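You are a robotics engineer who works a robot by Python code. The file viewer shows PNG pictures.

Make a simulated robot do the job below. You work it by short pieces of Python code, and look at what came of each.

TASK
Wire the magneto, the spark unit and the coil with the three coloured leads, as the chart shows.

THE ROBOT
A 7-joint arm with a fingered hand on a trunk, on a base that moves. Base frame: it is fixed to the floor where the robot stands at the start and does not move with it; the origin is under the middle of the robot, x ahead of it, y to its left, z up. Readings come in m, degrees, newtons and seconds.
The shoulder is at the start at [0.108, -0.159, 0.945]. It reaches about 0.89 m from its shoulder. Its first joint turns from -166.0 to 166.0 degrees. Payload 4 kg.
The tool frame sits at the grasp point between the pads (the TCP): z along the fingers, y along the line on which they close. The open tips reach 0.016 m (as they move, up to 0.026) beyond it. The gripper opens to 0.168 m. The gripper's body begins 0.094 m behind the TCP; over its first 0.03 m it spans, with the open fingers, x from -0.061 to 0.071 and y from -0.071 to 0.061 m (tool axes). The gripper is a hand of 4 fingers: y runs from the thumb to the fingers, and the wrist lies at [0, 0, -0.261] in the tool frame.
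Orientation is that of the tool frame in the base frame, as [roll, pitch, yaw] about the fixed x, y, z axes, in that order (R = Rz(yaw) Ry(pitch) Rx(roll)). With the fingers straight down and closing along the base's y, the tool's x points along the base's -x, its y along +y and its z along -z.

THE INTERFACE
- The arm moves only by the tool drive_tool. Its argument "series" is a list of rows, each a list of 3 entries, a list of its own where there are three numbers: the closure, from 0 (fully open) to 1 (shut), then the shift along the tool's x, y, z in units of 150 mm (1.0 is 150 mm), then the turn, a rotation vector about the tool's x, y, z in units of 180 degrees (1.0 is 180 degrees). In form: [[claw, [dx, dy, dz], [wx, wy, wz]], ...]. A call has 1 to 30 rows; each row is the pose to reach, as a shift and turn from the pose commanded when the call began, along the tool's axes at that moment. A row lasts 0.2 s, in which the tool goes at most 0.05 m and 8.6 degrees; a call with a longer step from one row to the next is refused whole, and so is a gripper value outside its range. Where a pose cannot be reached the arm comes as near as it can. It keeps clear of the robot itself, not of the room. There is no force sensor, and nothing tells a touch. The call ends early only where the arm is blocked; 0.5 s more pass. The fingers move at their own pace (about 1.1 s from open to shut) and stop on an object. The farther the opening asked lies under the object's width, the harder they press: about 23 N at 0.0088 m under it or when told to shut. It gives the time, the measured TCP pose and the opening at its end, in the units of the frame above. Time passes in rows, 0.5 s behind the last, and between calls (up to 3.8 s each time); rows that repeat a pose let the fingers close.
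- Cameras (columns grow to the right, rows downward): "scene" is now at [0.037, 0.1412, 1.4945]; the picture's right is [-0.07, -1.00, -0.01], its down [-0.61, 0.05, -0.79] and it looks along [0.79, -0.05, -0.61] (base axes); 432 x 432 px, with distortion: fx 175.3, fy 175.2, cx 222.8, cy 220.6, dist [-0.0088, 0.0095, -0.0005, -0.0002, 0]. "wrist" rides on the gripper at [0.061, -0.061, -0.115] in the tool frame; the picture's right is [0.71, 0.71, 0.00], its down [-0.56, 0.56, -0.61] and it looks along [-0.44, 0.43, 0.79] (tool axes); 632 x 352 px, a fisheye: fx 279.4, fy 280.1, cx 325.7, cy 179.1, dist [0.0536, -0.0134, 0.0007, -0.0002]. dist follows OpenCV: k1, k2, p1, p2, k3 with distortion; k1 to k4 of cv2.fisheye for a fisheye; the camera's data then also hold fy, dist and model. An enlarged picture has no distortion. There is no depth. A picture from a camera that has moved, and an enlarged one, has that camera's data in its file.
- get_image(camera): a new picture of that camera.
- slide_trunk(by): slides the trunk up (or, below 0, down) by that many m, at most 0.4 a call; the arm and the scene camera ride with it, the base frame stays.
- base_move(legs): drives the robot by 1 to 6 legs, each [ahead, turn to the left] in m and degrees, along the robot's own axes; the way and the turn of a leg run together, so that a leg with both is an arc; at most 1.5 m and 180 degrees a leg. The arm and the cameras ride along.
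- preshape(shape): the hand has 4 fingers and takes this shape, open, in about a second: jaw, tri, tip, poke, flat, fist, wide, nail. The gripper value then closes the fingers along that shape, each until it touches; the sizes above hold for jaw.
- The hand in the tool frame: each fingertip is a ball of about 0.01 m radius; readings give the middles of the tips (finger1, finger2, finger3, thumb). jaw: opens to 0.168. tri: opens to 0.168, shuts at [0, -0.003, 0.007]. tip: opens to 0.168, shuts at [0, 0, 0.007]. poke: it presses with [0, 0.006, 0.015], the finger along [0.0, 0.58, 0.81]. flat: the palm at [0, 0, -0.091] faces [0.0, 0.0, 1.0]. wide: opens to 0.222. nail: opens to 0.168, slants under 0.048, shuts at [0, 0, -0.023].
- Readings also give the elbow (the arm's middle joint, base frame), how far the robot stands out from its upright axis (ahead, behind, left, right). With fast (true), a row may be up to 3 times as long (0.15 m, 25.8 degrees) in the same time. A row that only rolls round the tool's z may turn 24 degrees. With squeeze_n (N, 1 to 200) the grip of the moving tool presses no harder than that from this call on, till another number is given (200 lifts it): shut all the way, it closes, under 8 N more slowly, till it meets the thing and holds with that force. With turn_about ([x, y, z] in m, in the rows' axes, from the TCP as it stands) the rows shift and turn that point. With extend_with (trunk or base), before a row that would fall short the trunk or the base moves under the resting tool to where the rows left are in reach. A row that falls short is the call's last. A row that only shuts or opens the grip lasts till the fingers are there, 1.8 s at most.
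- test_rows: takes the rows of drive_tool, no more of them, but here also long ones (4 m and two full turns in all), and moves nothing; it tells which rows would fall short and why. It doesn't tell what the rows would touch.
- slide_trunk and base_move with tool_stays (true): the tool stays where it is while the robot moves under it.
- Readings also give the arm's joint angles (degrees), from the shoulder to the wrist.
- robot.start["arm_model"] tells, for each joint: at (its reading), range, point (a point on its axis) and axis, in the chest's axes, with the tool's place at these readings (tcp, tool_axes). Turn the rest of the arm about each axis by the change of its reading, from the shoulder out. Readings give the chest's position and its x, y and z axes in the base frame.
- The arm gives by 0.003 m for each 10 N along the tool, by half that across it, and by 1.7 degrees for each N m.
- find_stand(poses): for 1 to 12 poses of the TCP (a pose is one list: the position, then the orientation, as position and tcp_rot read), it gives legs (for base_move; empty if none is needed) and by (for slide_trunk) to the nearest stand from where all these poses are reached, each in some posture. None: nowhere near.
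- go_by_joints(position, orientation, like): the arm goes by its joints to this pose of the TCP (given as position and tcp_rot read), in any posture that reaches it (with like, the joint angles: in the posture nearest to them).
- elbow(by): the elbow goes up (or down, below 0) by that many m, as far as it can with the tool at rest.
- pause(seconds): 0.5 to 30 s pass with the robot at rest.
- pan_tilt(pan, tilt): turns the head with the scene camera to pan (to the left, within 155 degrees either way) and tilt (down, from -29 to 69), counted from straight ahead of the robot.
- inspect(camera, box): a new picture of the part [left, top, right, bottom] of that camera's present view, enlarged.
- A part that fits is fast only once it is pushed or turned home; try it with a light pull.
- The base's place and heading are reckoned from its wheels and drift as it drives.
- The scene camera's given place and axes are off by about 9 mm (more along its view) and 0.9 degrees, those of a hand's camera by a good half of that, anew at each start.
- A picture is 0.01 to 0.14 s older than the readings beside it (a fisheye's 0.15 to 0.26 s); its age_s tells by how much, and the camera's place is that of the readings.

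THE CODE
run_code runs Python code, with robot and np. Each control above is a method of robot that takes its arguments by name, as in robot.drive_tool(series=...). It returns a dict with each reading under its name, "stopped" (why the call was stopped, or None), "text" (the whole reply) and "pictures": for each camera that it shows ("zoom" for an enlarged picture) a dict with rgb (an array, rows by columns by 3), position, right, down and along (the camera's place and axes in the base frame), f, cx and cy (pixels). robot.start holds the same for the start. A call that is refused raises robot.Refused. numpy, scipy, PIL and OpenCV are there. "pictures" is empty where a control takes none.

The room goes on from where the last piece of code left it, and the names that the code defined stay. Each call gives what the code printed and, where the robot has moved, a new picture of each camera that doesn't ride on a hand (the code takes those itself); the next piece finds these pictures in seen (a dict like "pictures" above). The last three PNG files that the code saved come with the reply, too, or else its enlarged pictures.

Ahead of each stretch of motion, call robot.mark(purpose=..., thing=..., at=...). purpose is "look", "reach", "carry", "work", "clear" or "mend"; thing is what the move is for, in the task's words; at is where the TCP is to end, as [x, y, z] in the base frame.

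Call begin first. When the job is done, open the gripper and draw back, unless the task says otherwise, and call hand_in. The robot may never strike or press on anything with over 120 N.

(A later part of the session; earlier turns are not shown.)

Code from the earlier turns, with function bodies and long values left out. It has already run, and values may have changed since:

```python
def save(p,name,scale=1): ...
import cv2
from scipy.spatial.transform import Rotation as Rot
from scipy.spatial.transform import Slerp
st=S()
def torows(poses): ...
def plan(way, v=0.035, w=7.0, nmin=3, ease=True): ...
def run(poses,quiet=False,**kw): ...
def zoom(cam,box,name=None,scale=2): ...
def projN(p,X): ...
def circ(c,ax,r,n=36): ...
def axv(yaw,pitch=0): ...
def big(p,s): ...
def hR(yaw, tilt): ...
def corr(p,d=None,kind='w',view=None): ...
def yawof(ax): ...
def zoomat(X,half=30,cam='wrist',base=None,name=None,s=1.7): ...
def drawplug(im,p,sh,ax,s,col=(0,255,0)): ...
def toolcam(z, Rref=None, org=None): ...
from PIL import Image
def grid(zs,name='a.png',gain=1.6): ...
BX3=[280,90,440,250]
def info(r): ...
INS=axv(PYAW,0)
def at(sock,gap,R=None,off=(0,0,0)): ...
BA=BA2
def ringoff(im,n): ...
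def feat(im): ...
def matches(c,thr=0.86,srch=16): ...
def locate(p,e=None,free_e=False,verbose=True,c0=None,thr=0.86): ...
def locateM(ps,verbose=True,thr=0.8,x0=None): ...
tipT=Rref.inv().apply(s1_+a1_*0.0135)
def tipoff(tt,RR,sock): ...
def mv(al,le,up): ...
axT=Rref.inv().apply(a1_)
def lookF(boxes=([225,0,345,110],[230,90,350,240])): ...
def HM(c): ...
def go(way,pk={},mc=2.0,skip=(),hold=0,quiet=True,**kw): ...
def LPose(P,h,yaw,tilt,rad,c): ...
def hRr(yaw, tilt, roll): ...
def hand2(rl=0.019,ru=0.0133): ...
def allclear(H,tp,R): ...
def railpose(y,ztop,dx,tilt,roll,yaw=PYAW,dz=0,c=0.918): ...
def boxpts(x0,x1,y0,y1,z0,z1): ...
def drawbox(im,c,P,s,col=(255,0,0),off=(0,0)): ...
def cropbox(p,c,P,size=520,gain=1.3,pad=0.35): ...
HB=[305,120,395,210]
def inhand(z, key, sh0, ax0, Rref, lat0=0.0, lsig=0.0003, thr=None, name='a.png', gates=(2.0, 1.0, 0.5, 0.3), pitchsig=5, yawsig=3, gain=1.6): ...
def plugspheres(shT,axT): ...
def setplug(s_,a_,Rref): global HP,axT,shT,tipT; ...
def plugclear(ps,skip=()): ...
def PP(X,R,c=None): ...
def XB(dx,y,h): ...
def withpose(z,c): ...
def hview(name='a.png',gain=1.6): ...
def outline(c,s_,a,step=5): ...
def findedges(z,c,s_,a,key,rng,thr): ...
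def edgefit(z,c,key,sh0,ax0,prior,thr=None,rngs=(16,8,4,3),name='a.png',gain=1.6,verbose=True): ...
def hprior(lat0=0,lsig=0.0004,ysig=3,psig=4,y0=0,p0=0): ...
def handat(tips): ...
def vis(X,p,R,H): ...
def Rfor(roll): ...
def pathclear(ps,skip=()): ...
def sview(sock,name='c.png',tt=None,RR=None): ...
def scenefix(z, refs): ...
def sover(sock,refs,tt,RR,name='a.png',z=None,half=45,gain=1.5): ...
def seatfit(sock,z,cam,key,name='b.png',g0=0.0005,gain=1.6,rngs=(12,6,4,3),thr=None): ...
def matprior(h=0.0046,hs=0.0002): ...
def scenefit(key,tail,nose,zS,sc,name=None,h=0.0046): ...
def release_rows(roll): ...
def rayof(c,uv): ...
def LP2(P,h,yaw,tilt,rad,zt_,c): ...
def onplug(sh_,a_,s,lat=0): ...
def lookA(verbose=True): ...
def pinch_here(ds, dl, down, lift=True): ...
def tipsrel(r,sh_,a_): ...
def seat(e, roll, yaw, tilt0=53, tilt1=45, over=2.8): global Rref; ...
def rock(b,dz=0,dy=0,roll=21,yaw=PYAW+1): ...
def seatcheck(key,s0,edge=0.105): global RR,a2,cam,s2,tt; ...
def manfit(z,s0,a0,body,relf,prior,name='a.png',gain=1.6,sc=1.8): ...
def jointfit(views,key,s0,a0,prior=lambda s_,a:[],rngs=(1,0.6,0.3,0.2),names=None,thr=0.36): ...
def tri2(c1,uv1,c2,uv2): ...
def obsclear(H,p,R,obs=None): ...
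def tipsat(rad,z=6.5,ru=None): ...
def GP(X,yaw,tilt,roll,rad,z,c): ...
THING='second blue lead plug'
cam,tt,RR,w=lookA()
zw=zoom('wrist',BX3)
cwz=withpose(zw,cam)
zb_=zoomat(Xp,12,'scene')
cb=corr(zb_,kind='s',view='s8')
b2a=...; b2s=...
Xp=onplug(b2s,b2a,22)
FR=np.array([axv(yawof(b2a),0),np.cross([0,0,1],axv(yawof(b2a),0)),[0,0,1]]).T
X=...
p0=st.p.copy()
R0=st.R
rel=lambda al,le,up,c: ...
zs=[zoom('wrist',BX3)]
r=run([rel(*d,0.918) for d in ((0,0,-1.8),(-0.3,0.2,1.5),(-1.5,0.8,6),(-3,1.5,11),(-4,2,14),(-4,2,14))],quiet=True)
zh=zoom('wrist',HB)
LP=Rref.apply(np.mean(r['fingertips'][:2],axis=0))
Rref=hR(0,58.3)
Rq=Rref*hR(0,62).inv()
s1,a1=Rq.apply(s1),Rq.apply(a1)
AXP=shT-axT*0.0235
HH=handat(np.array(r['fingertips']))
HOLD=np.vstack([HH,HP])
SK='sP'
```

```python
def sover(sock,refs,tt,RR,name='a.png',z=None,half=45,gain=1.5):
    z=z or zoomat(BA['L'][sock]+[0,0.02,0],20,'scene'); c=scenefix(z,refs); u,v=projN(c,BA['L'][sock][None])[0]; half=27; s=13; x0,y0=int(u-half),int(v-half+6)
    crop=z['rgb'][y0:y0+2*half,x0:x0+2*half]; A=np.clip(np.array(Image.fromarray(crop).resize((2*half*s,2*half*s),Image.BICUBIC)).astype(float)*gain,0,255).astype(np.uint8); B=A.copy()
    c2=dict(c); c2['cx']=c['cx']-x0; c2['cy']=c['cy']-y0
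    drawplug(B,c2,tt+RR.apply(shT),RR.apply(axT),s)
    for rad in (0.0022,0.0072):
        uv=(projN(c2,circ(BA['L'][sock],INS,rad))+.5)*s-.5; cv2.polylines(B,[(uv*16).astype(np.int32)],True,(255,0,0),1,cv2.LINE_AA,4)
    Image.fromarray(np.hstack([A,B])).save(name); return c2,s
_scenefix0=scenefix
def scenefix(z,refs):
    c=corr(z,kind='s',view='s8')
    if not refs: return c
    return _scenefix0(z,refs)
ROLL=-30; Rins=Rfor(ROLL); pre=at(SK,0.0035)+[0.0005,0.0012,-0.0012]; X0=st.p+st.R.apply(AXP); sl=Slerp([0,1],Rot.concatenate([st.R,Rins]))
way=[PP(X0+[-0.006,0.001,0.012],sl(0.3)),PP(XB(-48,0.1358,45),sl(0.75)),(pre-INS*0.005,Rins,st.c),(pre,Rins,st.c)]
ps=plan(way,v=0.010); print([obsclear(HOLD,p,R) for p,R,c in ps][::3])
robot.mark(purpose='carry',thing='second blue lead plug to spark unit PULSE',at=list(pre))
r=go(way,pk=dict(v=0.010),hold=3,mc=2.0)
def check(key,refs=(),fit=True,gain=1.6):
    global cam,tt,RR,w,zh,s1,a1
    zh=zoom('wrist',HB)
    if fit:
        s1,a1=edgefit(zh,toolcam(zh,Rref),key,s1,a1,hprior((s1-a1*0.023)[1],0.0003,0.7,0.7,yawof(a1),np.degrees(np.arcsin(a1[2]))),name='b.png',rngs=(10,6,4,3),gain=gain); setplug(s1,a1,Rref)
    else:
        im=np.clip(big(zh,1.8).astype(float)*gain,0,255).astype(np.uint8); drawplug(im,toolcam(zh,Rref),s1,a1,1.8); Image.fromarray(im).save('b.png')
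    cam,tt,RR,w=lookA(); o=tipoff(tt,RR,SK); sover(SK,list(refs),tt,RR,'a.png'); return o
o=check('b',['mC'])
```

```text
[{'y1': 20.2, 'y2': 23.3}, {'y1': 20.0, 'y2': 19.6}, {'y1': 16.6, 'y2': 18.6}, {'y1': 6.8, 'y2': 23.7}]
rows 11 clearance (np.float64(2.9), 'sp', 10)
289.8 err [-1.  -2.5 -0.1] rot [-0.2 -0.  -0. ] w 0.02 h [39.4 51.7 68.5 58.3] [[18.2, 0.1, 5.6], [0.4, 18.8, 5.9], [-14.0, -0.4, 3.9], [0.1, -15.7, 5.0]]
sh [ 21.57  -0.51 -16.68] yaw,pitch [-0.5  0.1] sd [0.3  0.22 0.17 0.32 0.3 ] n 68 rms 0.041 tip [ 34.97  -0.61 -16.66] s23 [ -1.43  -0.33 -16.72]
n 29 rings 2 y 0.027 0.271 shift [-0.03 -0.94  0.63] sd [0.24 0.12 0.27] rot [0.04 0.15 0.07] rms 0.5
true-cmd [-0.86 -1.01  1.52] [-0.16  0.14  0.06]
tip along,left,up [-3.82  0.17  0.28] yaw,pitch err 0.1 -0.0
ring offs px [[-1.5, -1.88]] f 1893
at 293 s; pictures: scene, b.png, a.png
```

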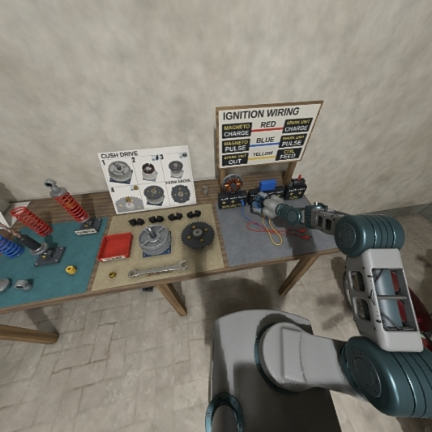

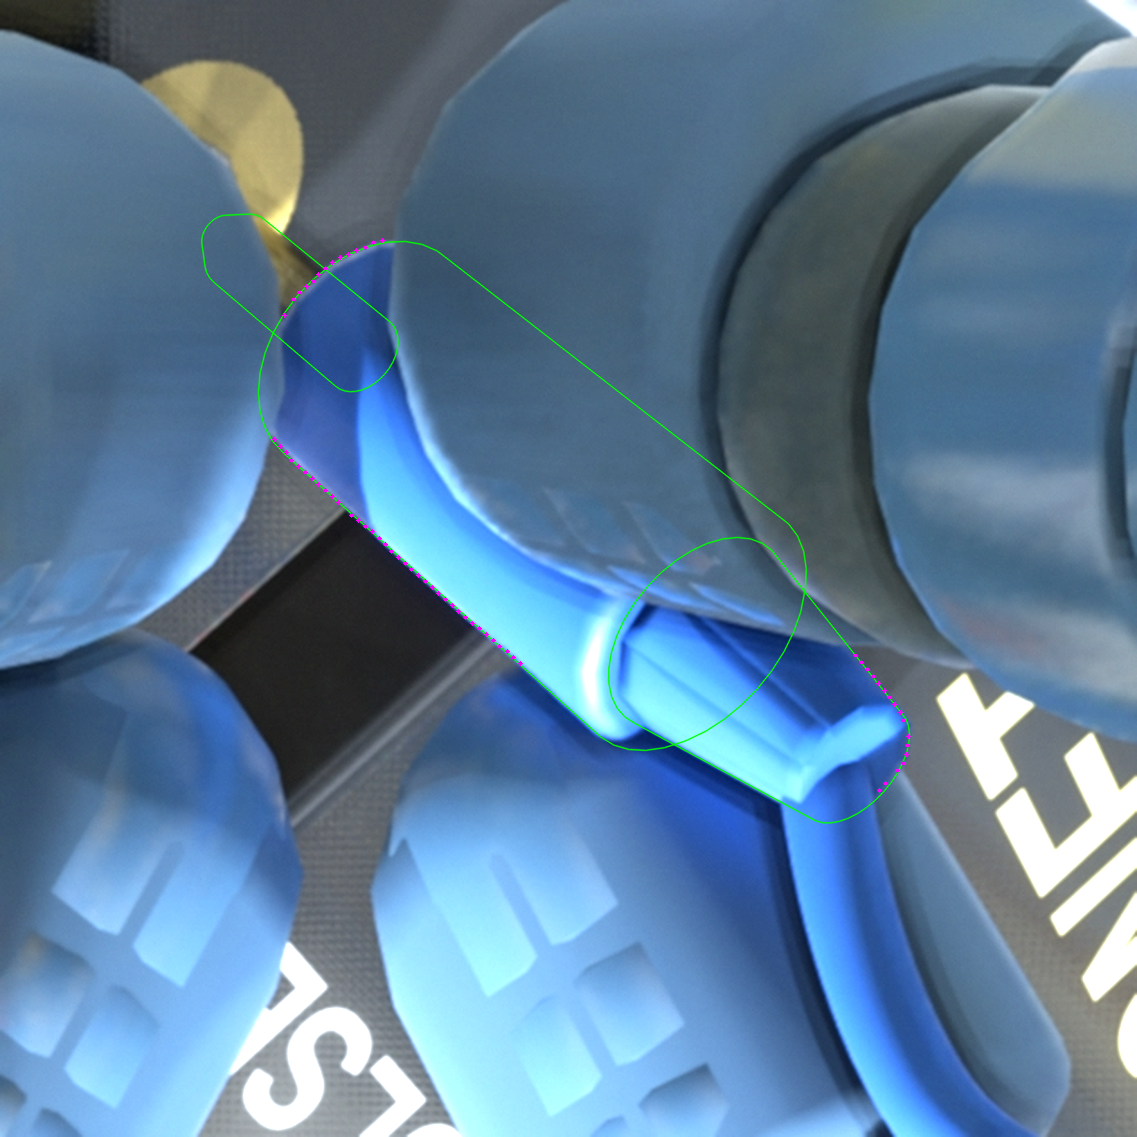

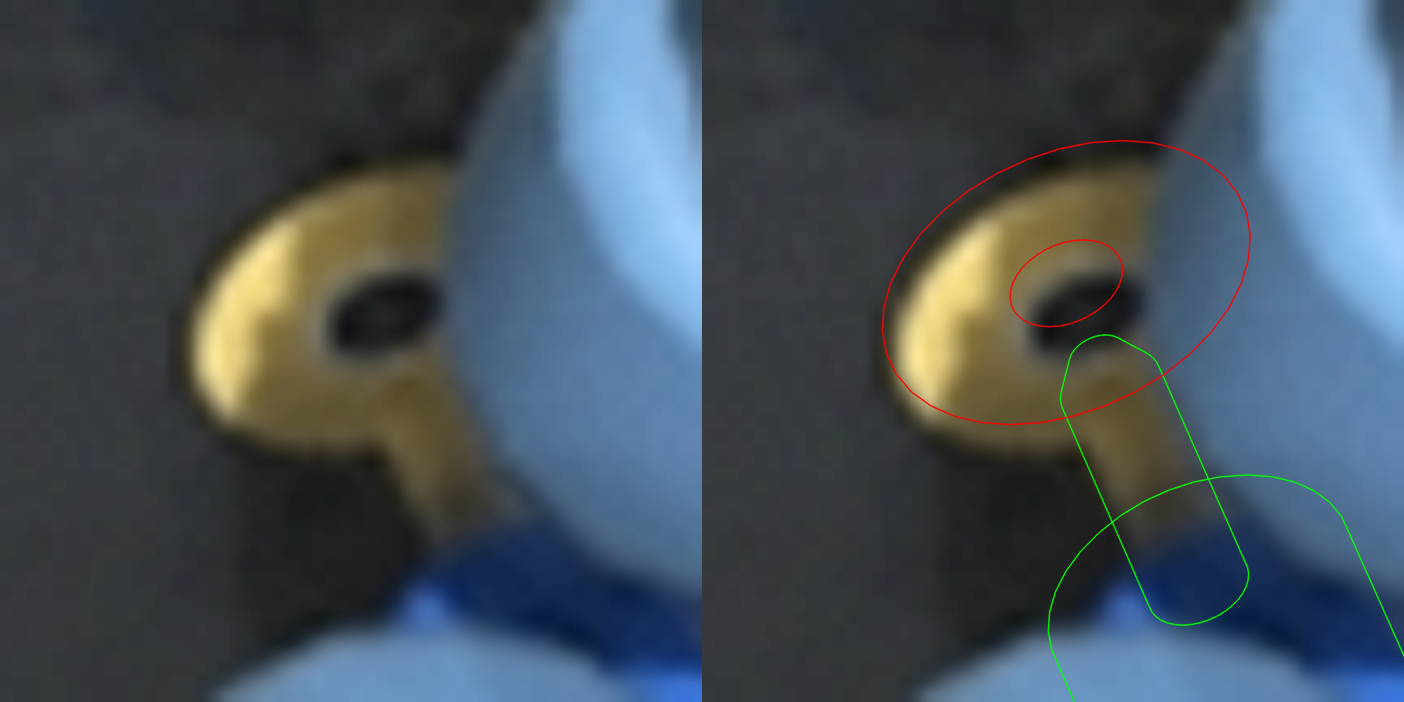

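```python
def feed(o,target,gain=0.8,hold=2,step=1.4,**kw):
    d=target-o[0]; n=max(2,int(np.ceil(abs(d)/step))); p0=st.p.copy(); le,up=-o[1]*gain,-o[2]*gain
    rows=[(p0+mv(d*(i+1)/n,le*min(1,(i+1)/1.5),up*min(1,(i+1)/1.5)),st.R,st.c) for i in range(n)]
    r=run(rows+[rows[-1]]*hold,quiet=True,**kw); info(r); return r
def quick():
    global cam,tt,RR,w
    cam,tt,RR,w=lookA(False); print('  true-cmd',((tt-st.p)*1e3).round(2),end=' '); return tipoff(tt,RR,SK)
def scenefix(z,refs): 
    c=corr(z,kind='s',view='s8'); c['cx']+=SOFF[0]; c['cy']+=SOFF[1]; return c
SOFF=[-0.15,0.45]
robot.mark(purpose='work',thing='second blue lead plug into spark unit PULSE',at=list(st.p+mv(17.3,0,0)))
r=feed(o+[0,0.2,-0.1],0.0); o=quick()
if np.hypot(o[1],o[2])<0.65:
    r=feed(o,3.0,gain=0.6)
o=check('b',fit=False)
```

```text
294.5 err [-0.4 -1.7  1.4] rot [-0.2 -0.  -0. ] w 0.02 h [40.8 53.1 69.9 59.7] [[18.2, 0.1, 5.6], [0.4, 18.8, 5.9], [-14.0, -0.4, 3.9], [0.1, -15.7, 5.0]]
  true-cmd [-0.74 -1.45  1.43] tip along,left,up [ 0.13 -0.54  0.08] yaw,pitch err 0.1 0.0
297.9 err [-0.8 -1.4  0.2] rot [-0.2 -0.  -0. ] w 0.0197 h [39.6 51.9 68.7 58.5] [[18.2, 0.1, 5.6], [0.4, 18.8, 5.9], [-14.0, -0.4, 3.9], [0.1, -15.7, 5.0]]
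n 30 rings 2 y 0.027 0.265 shift [ 0.18 -0.26  1.32] sd [0.24 0.11 0.26] rot [-0.01  0.2   0.12] rms 0.59
true-cmd [-1.26 -1.31  1.27] [-0.19  0.14  0.07]
tip along,left,up [ 2.47 -0.11 -0.16] yaw,pitch err 0.1 -0.0
at 298 s; pictures: scene, b.png, a.png
```

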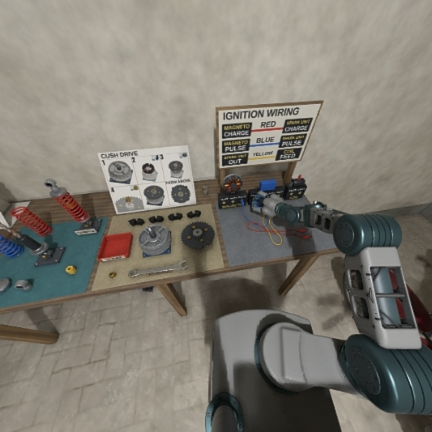

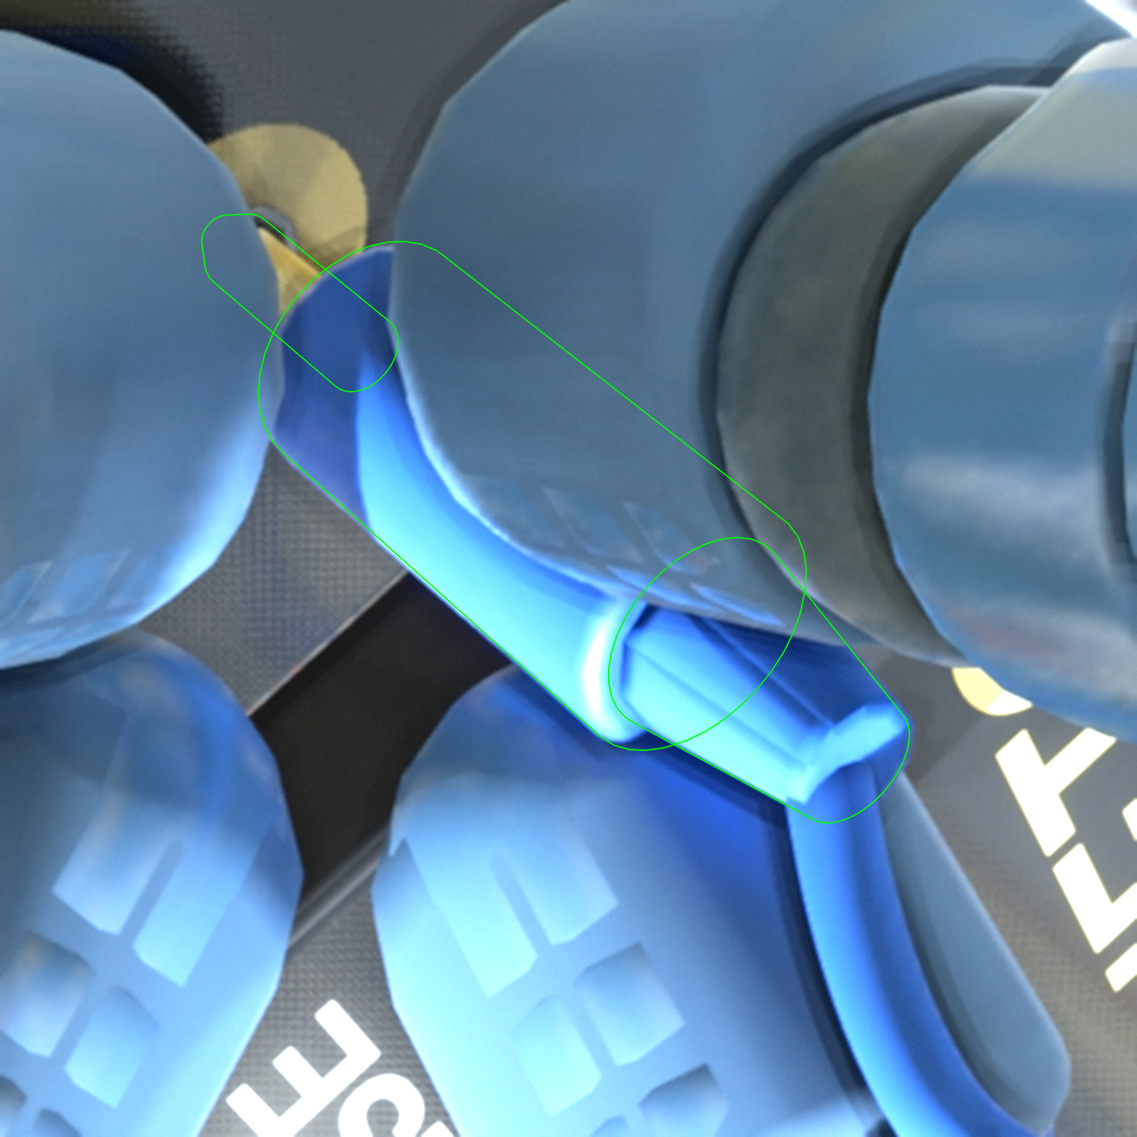

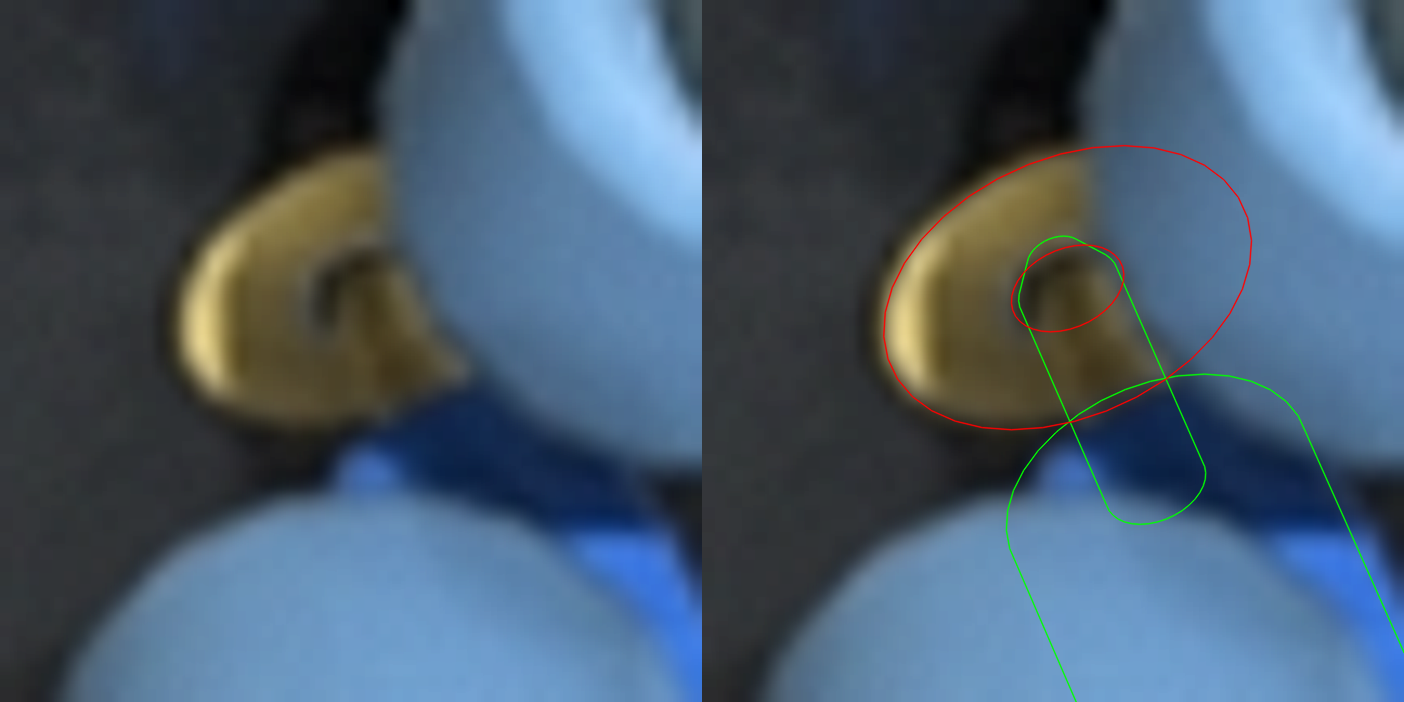

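```python
r=feed(o+[0,-0.1,-0.1],6.6,gain=0.8,hold=1); o=quick()
p0=st.p.copy(); le,up=-o[1]*0.7,-o[2]*0.7
r=run([(p0+mv(a,le,up),st.R,0.95) for a in (0.3,1.0,2.4,4,5.5,5.5)],quiet=True,squeeze_n=18); info(r)
o=check('b',fit=False); seatfit(SK,zh,cam,'b',name='c.png',g0=max(0.0005,0.0139-o[0]*1e-3))
```

```text
298.9 err [ 0.3 -1.6  0.5] rot [-0.3  0.2 -0. ] w 0.0198 h [39.6 52.3 69.1 59. ] [[18.6, 0.3, 6.0], [0.4, 18.8, 5.9], [-14.0, -0.4, 3.9], [0.1, -15.7, 5.0]]
  true-cmd [-2.73 -1.4   0.88] tip along,left,up [ 5.09 -0.04 -0.41] yaw,pitch err 0.1 -0.1
305.0 err [-3.6 -1.5  0.3] rot [-0.3  0.3 -0.1] w 0.0193 h [41.5 54.  65.5 60.1] [[17.1, -0.7, 5.2], [-0.5, 15.8, 5.3], [-8.3, 0.0, 1.0], [-0.6, -10.6, 2.0]]
n 26 rings 2 y 0.027 0.265 shift [0.21 0.11 0.27] sd [0.24 0.11 0.28] rot [0.09 0.11 0.1 ] rms 0.57
true-cmd [-3.08 -1.23  1.3 ] [-0.09  0.3   0.07]
tip along,left,up [10.23  0.15  0.28] yaw,pitch err 0.1 -0.2
shoulder along,left,up [-4.03  0.03  0.21] yaw,pitch -0.1 -0.6
at 308 s; pictures: scene, b.png, a.png, c.png
```

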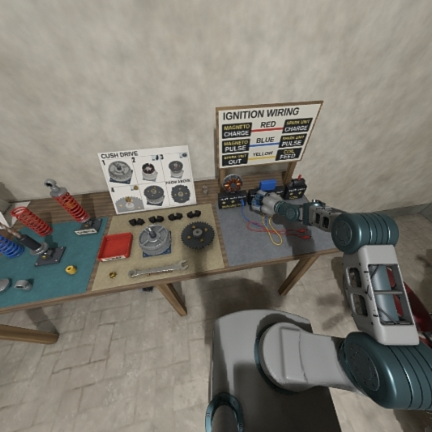

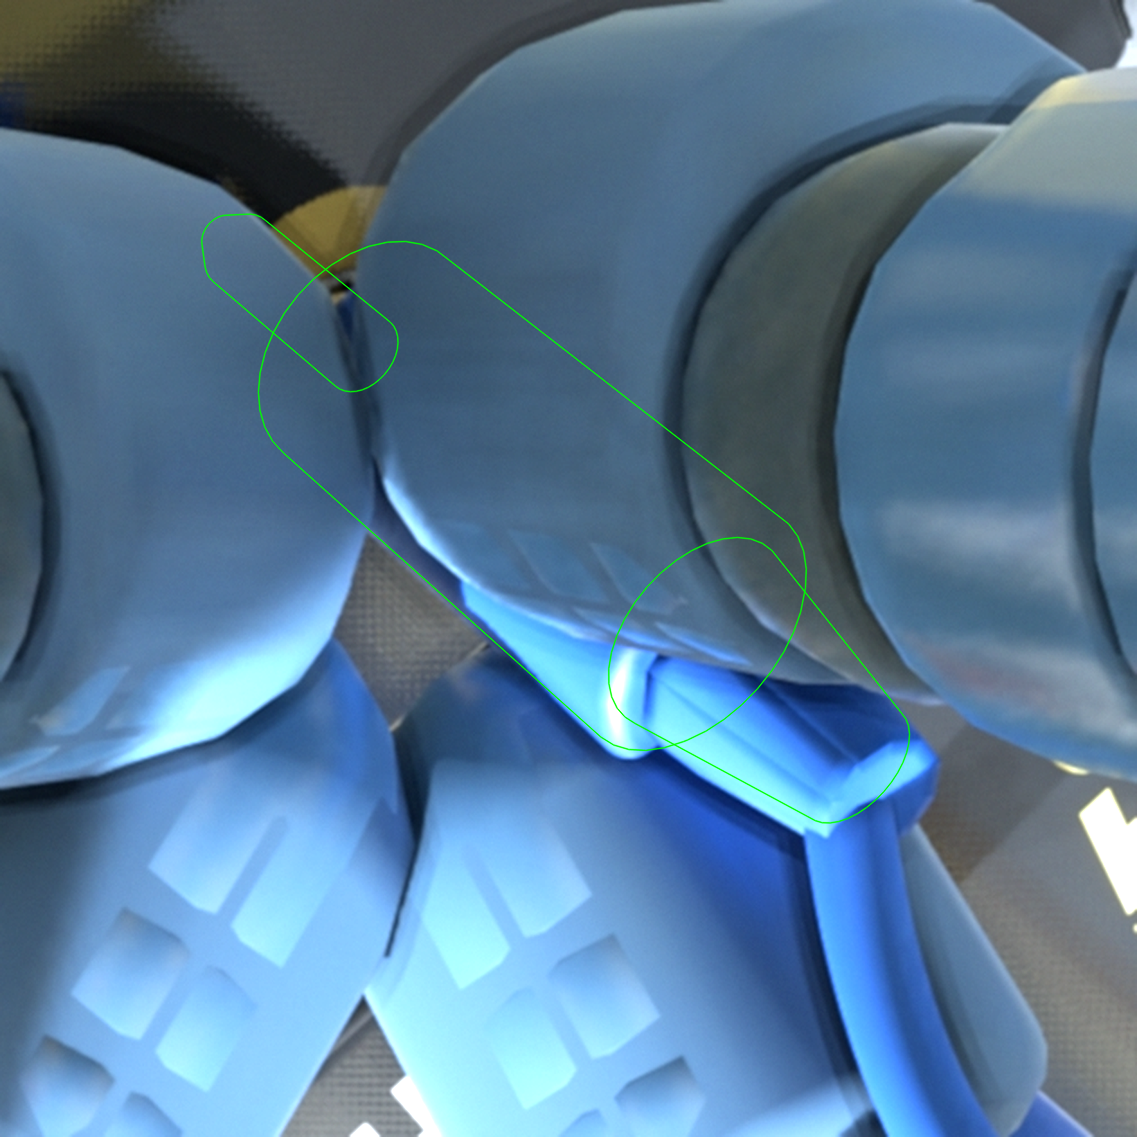

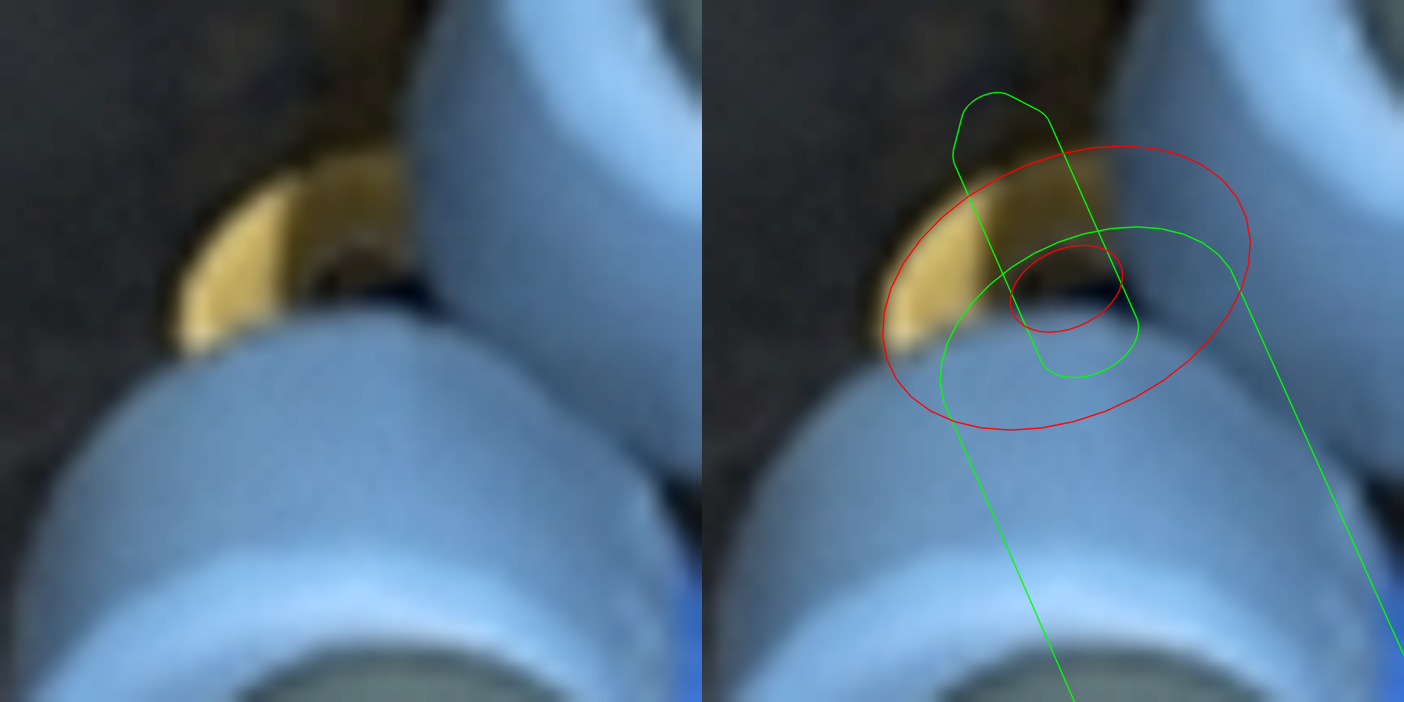

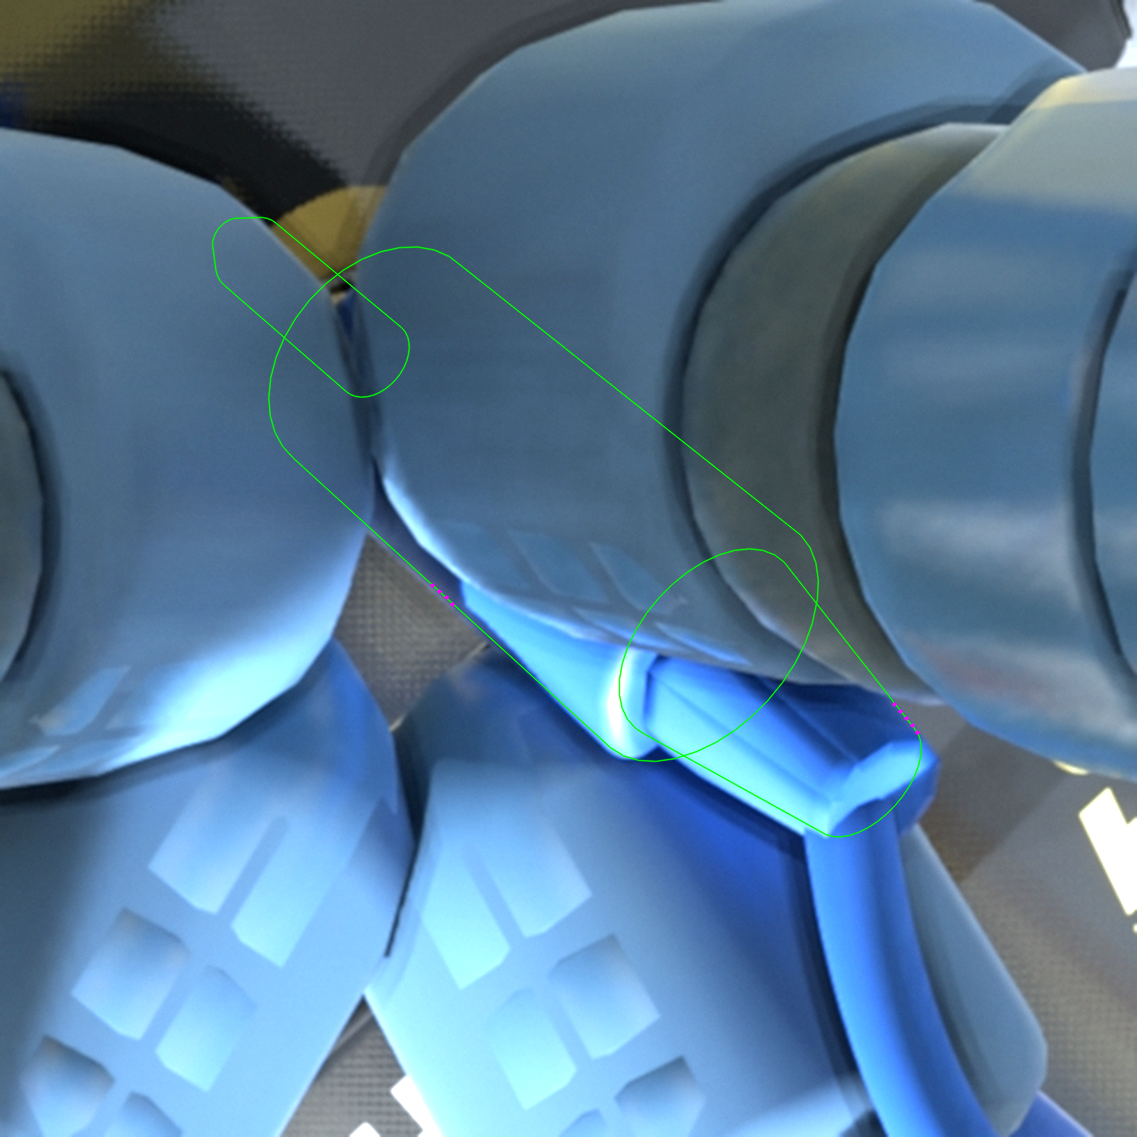

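```python
p0=st.p.copy()
r=run([(p0+mv(a,-0.1,u),st.R,st.c) for a,u in ((1,0),(2.6,0),(4.4,0),(6.2,0.1),(7.8,0.2),(8.8,0.3),(8.8,0.3))],quiet=True); info(r)
o=check('b',fit=False); seatfit(SK,zh,cam,'b',name='c.png',g0=0.0005,rngs=(20,10,6,4))
```

```text
311.9 err [-5.5 -1.3 -0.1] rot [-0.1  0.5  0.2] w 0.0194 h [42.  54.  65.4 60. ] [[16.3, -1.1, 5.5], [-0.5, 15.8, 5.3], [-8.3, 0.0, 1.0], [-0.6, -10.6, 2.0]]
n 25 rings 2 y 0.027 0.265 shift [-0.55  0.6   1.14] sd [0.24 0.11 0.26] rot [0.17 0.08 0.01] rms 0.59
true-cmd [-5.59 -0.85  0.32] [-0.05  0.49  0.25]
tip along,left,up [16.44  0.5  -0.51] yaw,pitch err 0.2 -0.4
shoulder along,left,up [0.12 0.02 0.14] yaw,pitch 0.0 0.2
at 315 s; pictures: scene, b.png, a.png, c.png
```

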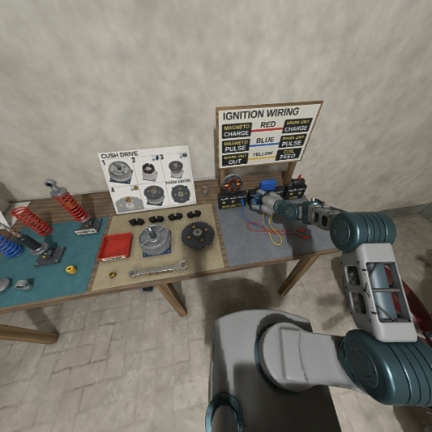

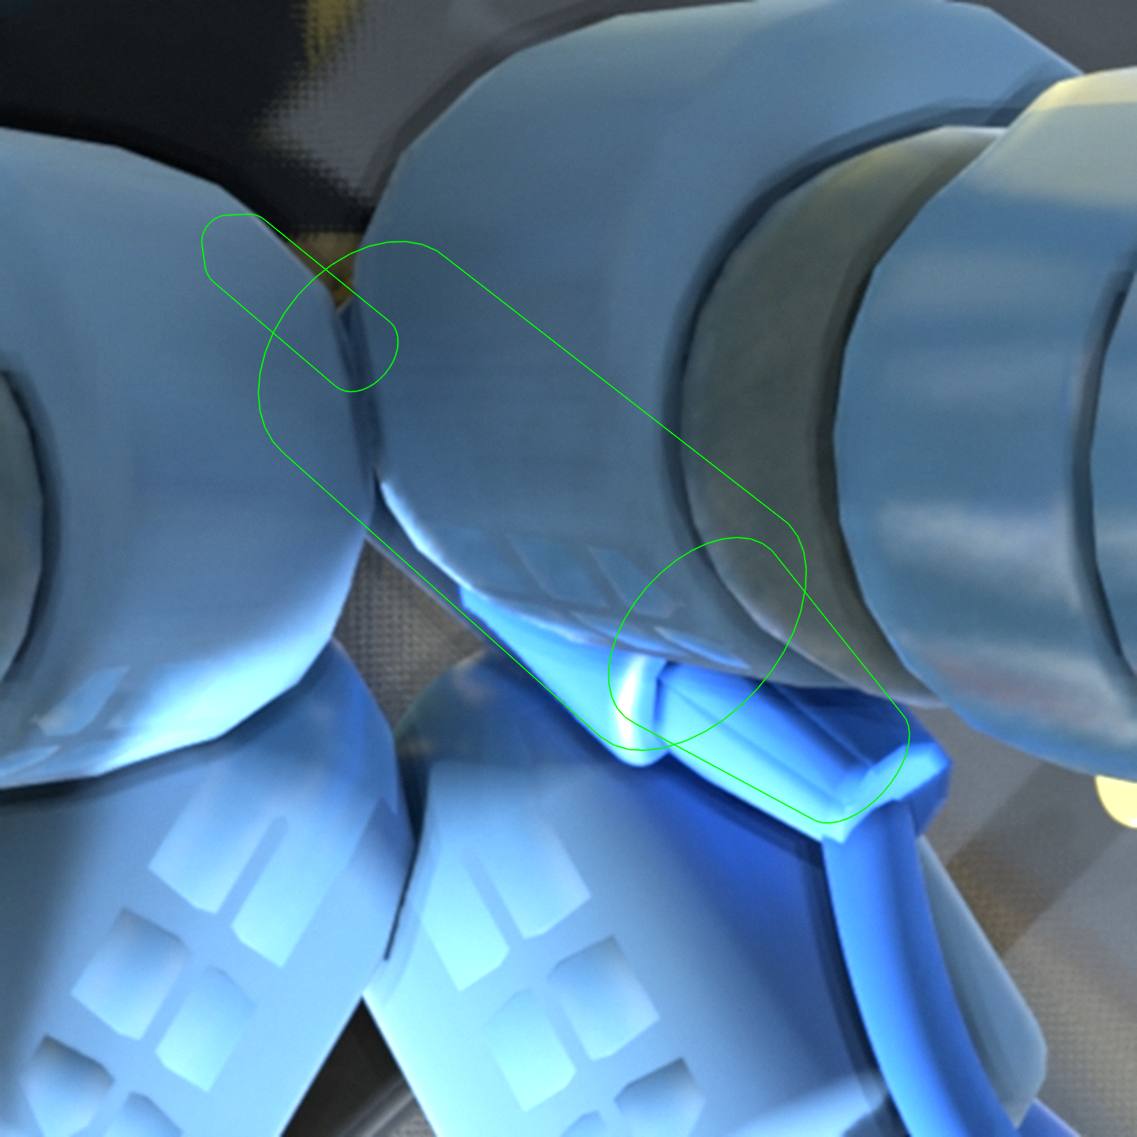

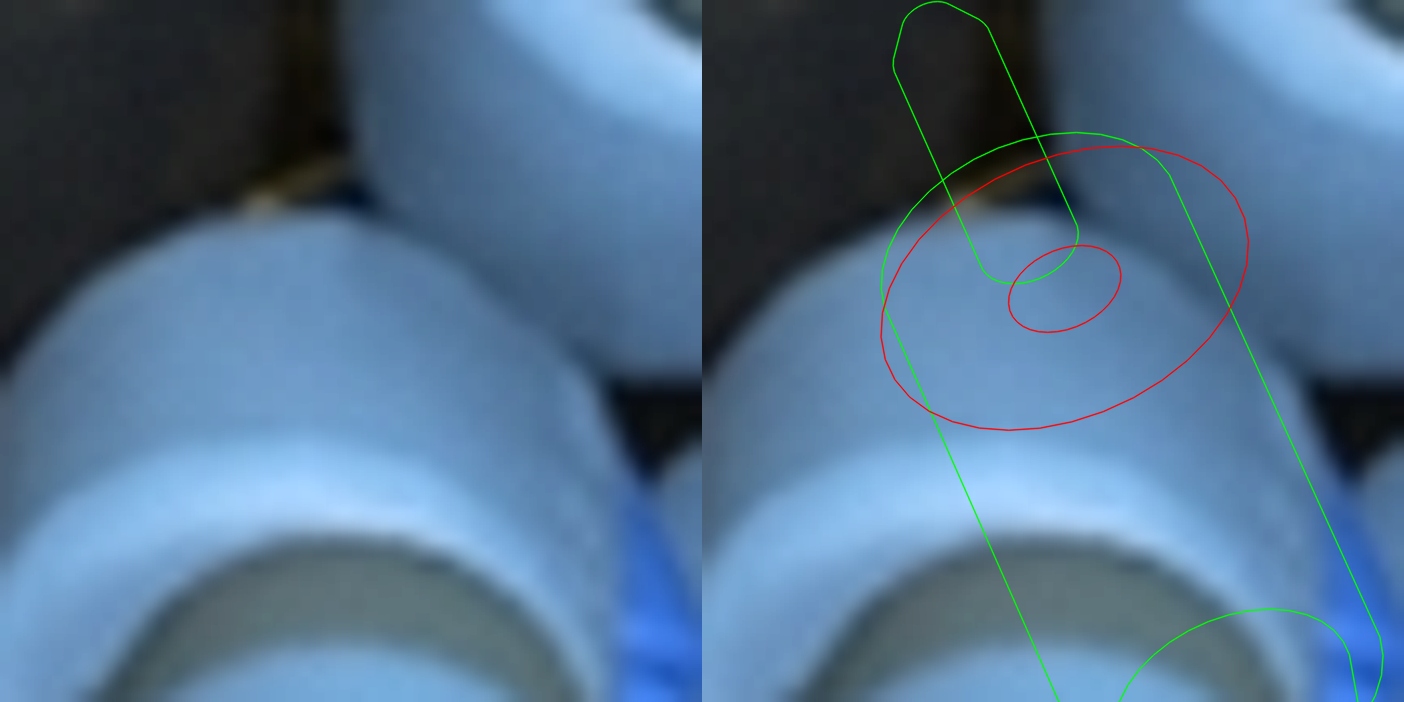

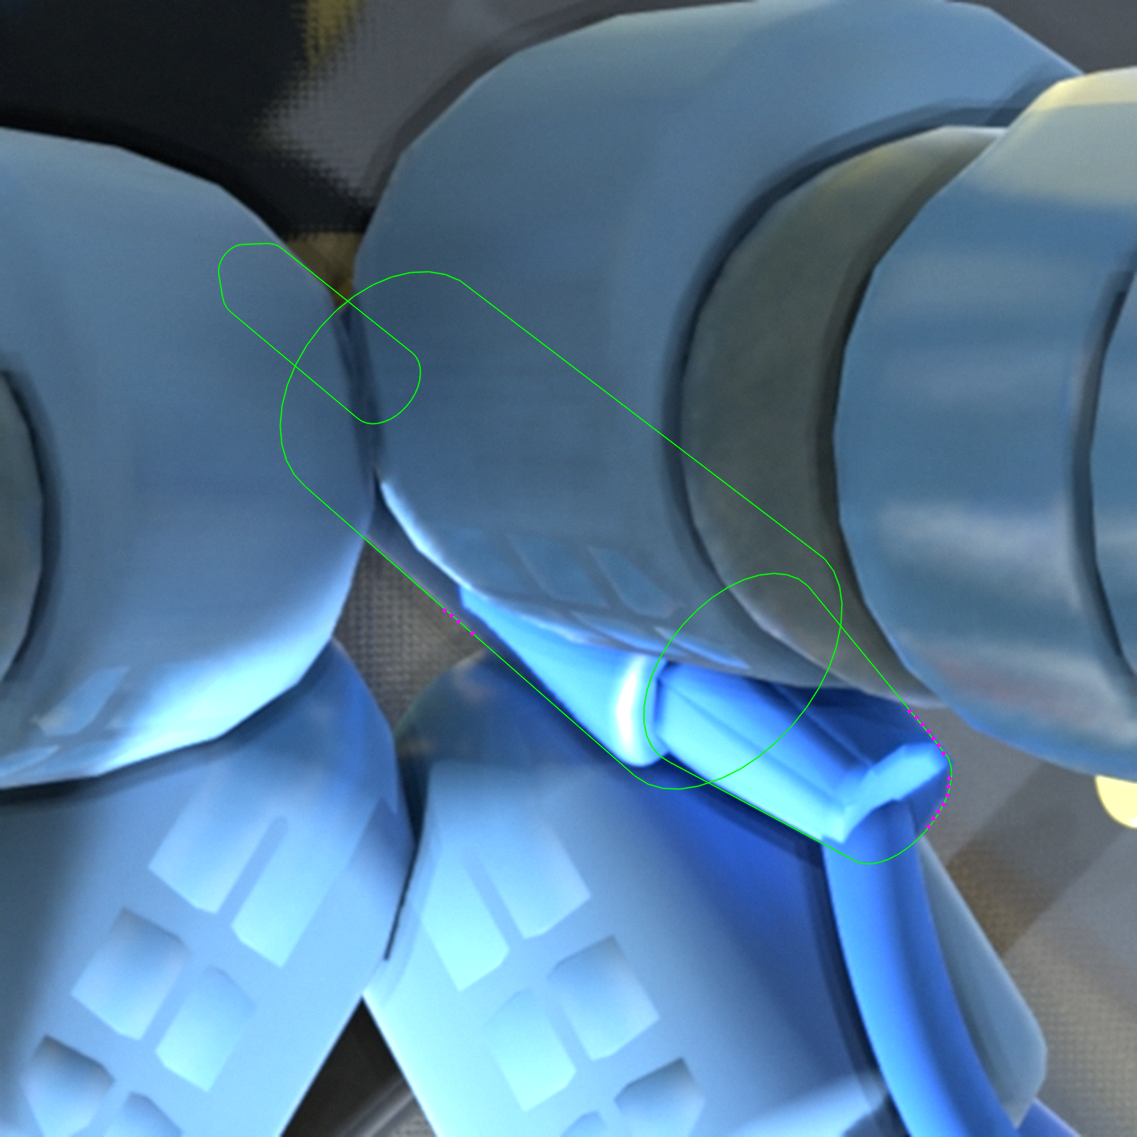

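```python
def lightpull(key,back):
    global r,o
    p0=st.p.copy(); robot.mark(purpose='work',thing=THING+', light pull',at=list(p0+mv(-back,0,0)))
    r=run([(p0+mv(-back*f,0,-0.5*f),st.R,st.c) for f in (0.25,0.6,0.9,1,1)],quiet=True); info(r); o=quick()
    zh=zoom('wrist',HB); seatfit(SK,zh,cam,key,name='b.png',rngs=(16,8,6,4))
lightpull('b',6.3)
zS=zoom('scene',[220,185,310,275],'a.png',2.8); save(w,'c.png',2); print(r['text'])
```

```text
316.5 err [ 0.1 -2.2 -0.2] rot [-0.2 -0.  -0.1] w 0.0193 h [41.4 53.3 64.8 59.5] [[16.3, -1.1, 5.5], [-0.5, 15.8, 5.3], [-8.3, 0.0, 1.0], [-0.6, -10.6, 2.0]]
  true-cmd [-0.31 -0.89  1.15] tip along,left,up [15.57  0.42  0.09] yaw,pitch err 0.1 0.1
shoulder along,left,up [0.02 0.03 0.26] yaw,pitch 0.1 0.2
clock: 316.5
position: [1.0404, 0.1272, 0.8612]
tcp_rot: [-159.0, 61.1, -140.1]
width: 0.0193
shape: jaw
fingertips: [[0.0163, -0.0011, 0.0055], [-0.0005, 0.0158, 0.0053], [-0.0083, 0.0, 0.001], [-0.0006, -0.0106, 0.002]]
joint angles: [96.5, -98.1, 56.6, 78.7, -24.3, -14.5, -120.4]
elbow: [0.5937, 0.0718, 1.1519]
joints allow a turn about the tool's z of: [300.0, -50.0]
trunk travel left (down, up): [-0.523, 0.067]
robot x, y, heading: [0.3506, 0.2886, -11.8]
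stands out: [0.728, 0.26, 0.267, 0.267]
chest position: [0.3507, 0.2847, 1.0389]
chest axes: [[0.9787, -0.2052, -0.0002], [0.2052, 0.9787, 0.0], [0.0002, 0.0, 1.0]]
head pan, tilt: [0.1, 50.1]
at 320 s; pictures: scene, b.png, a.png, c.png
```

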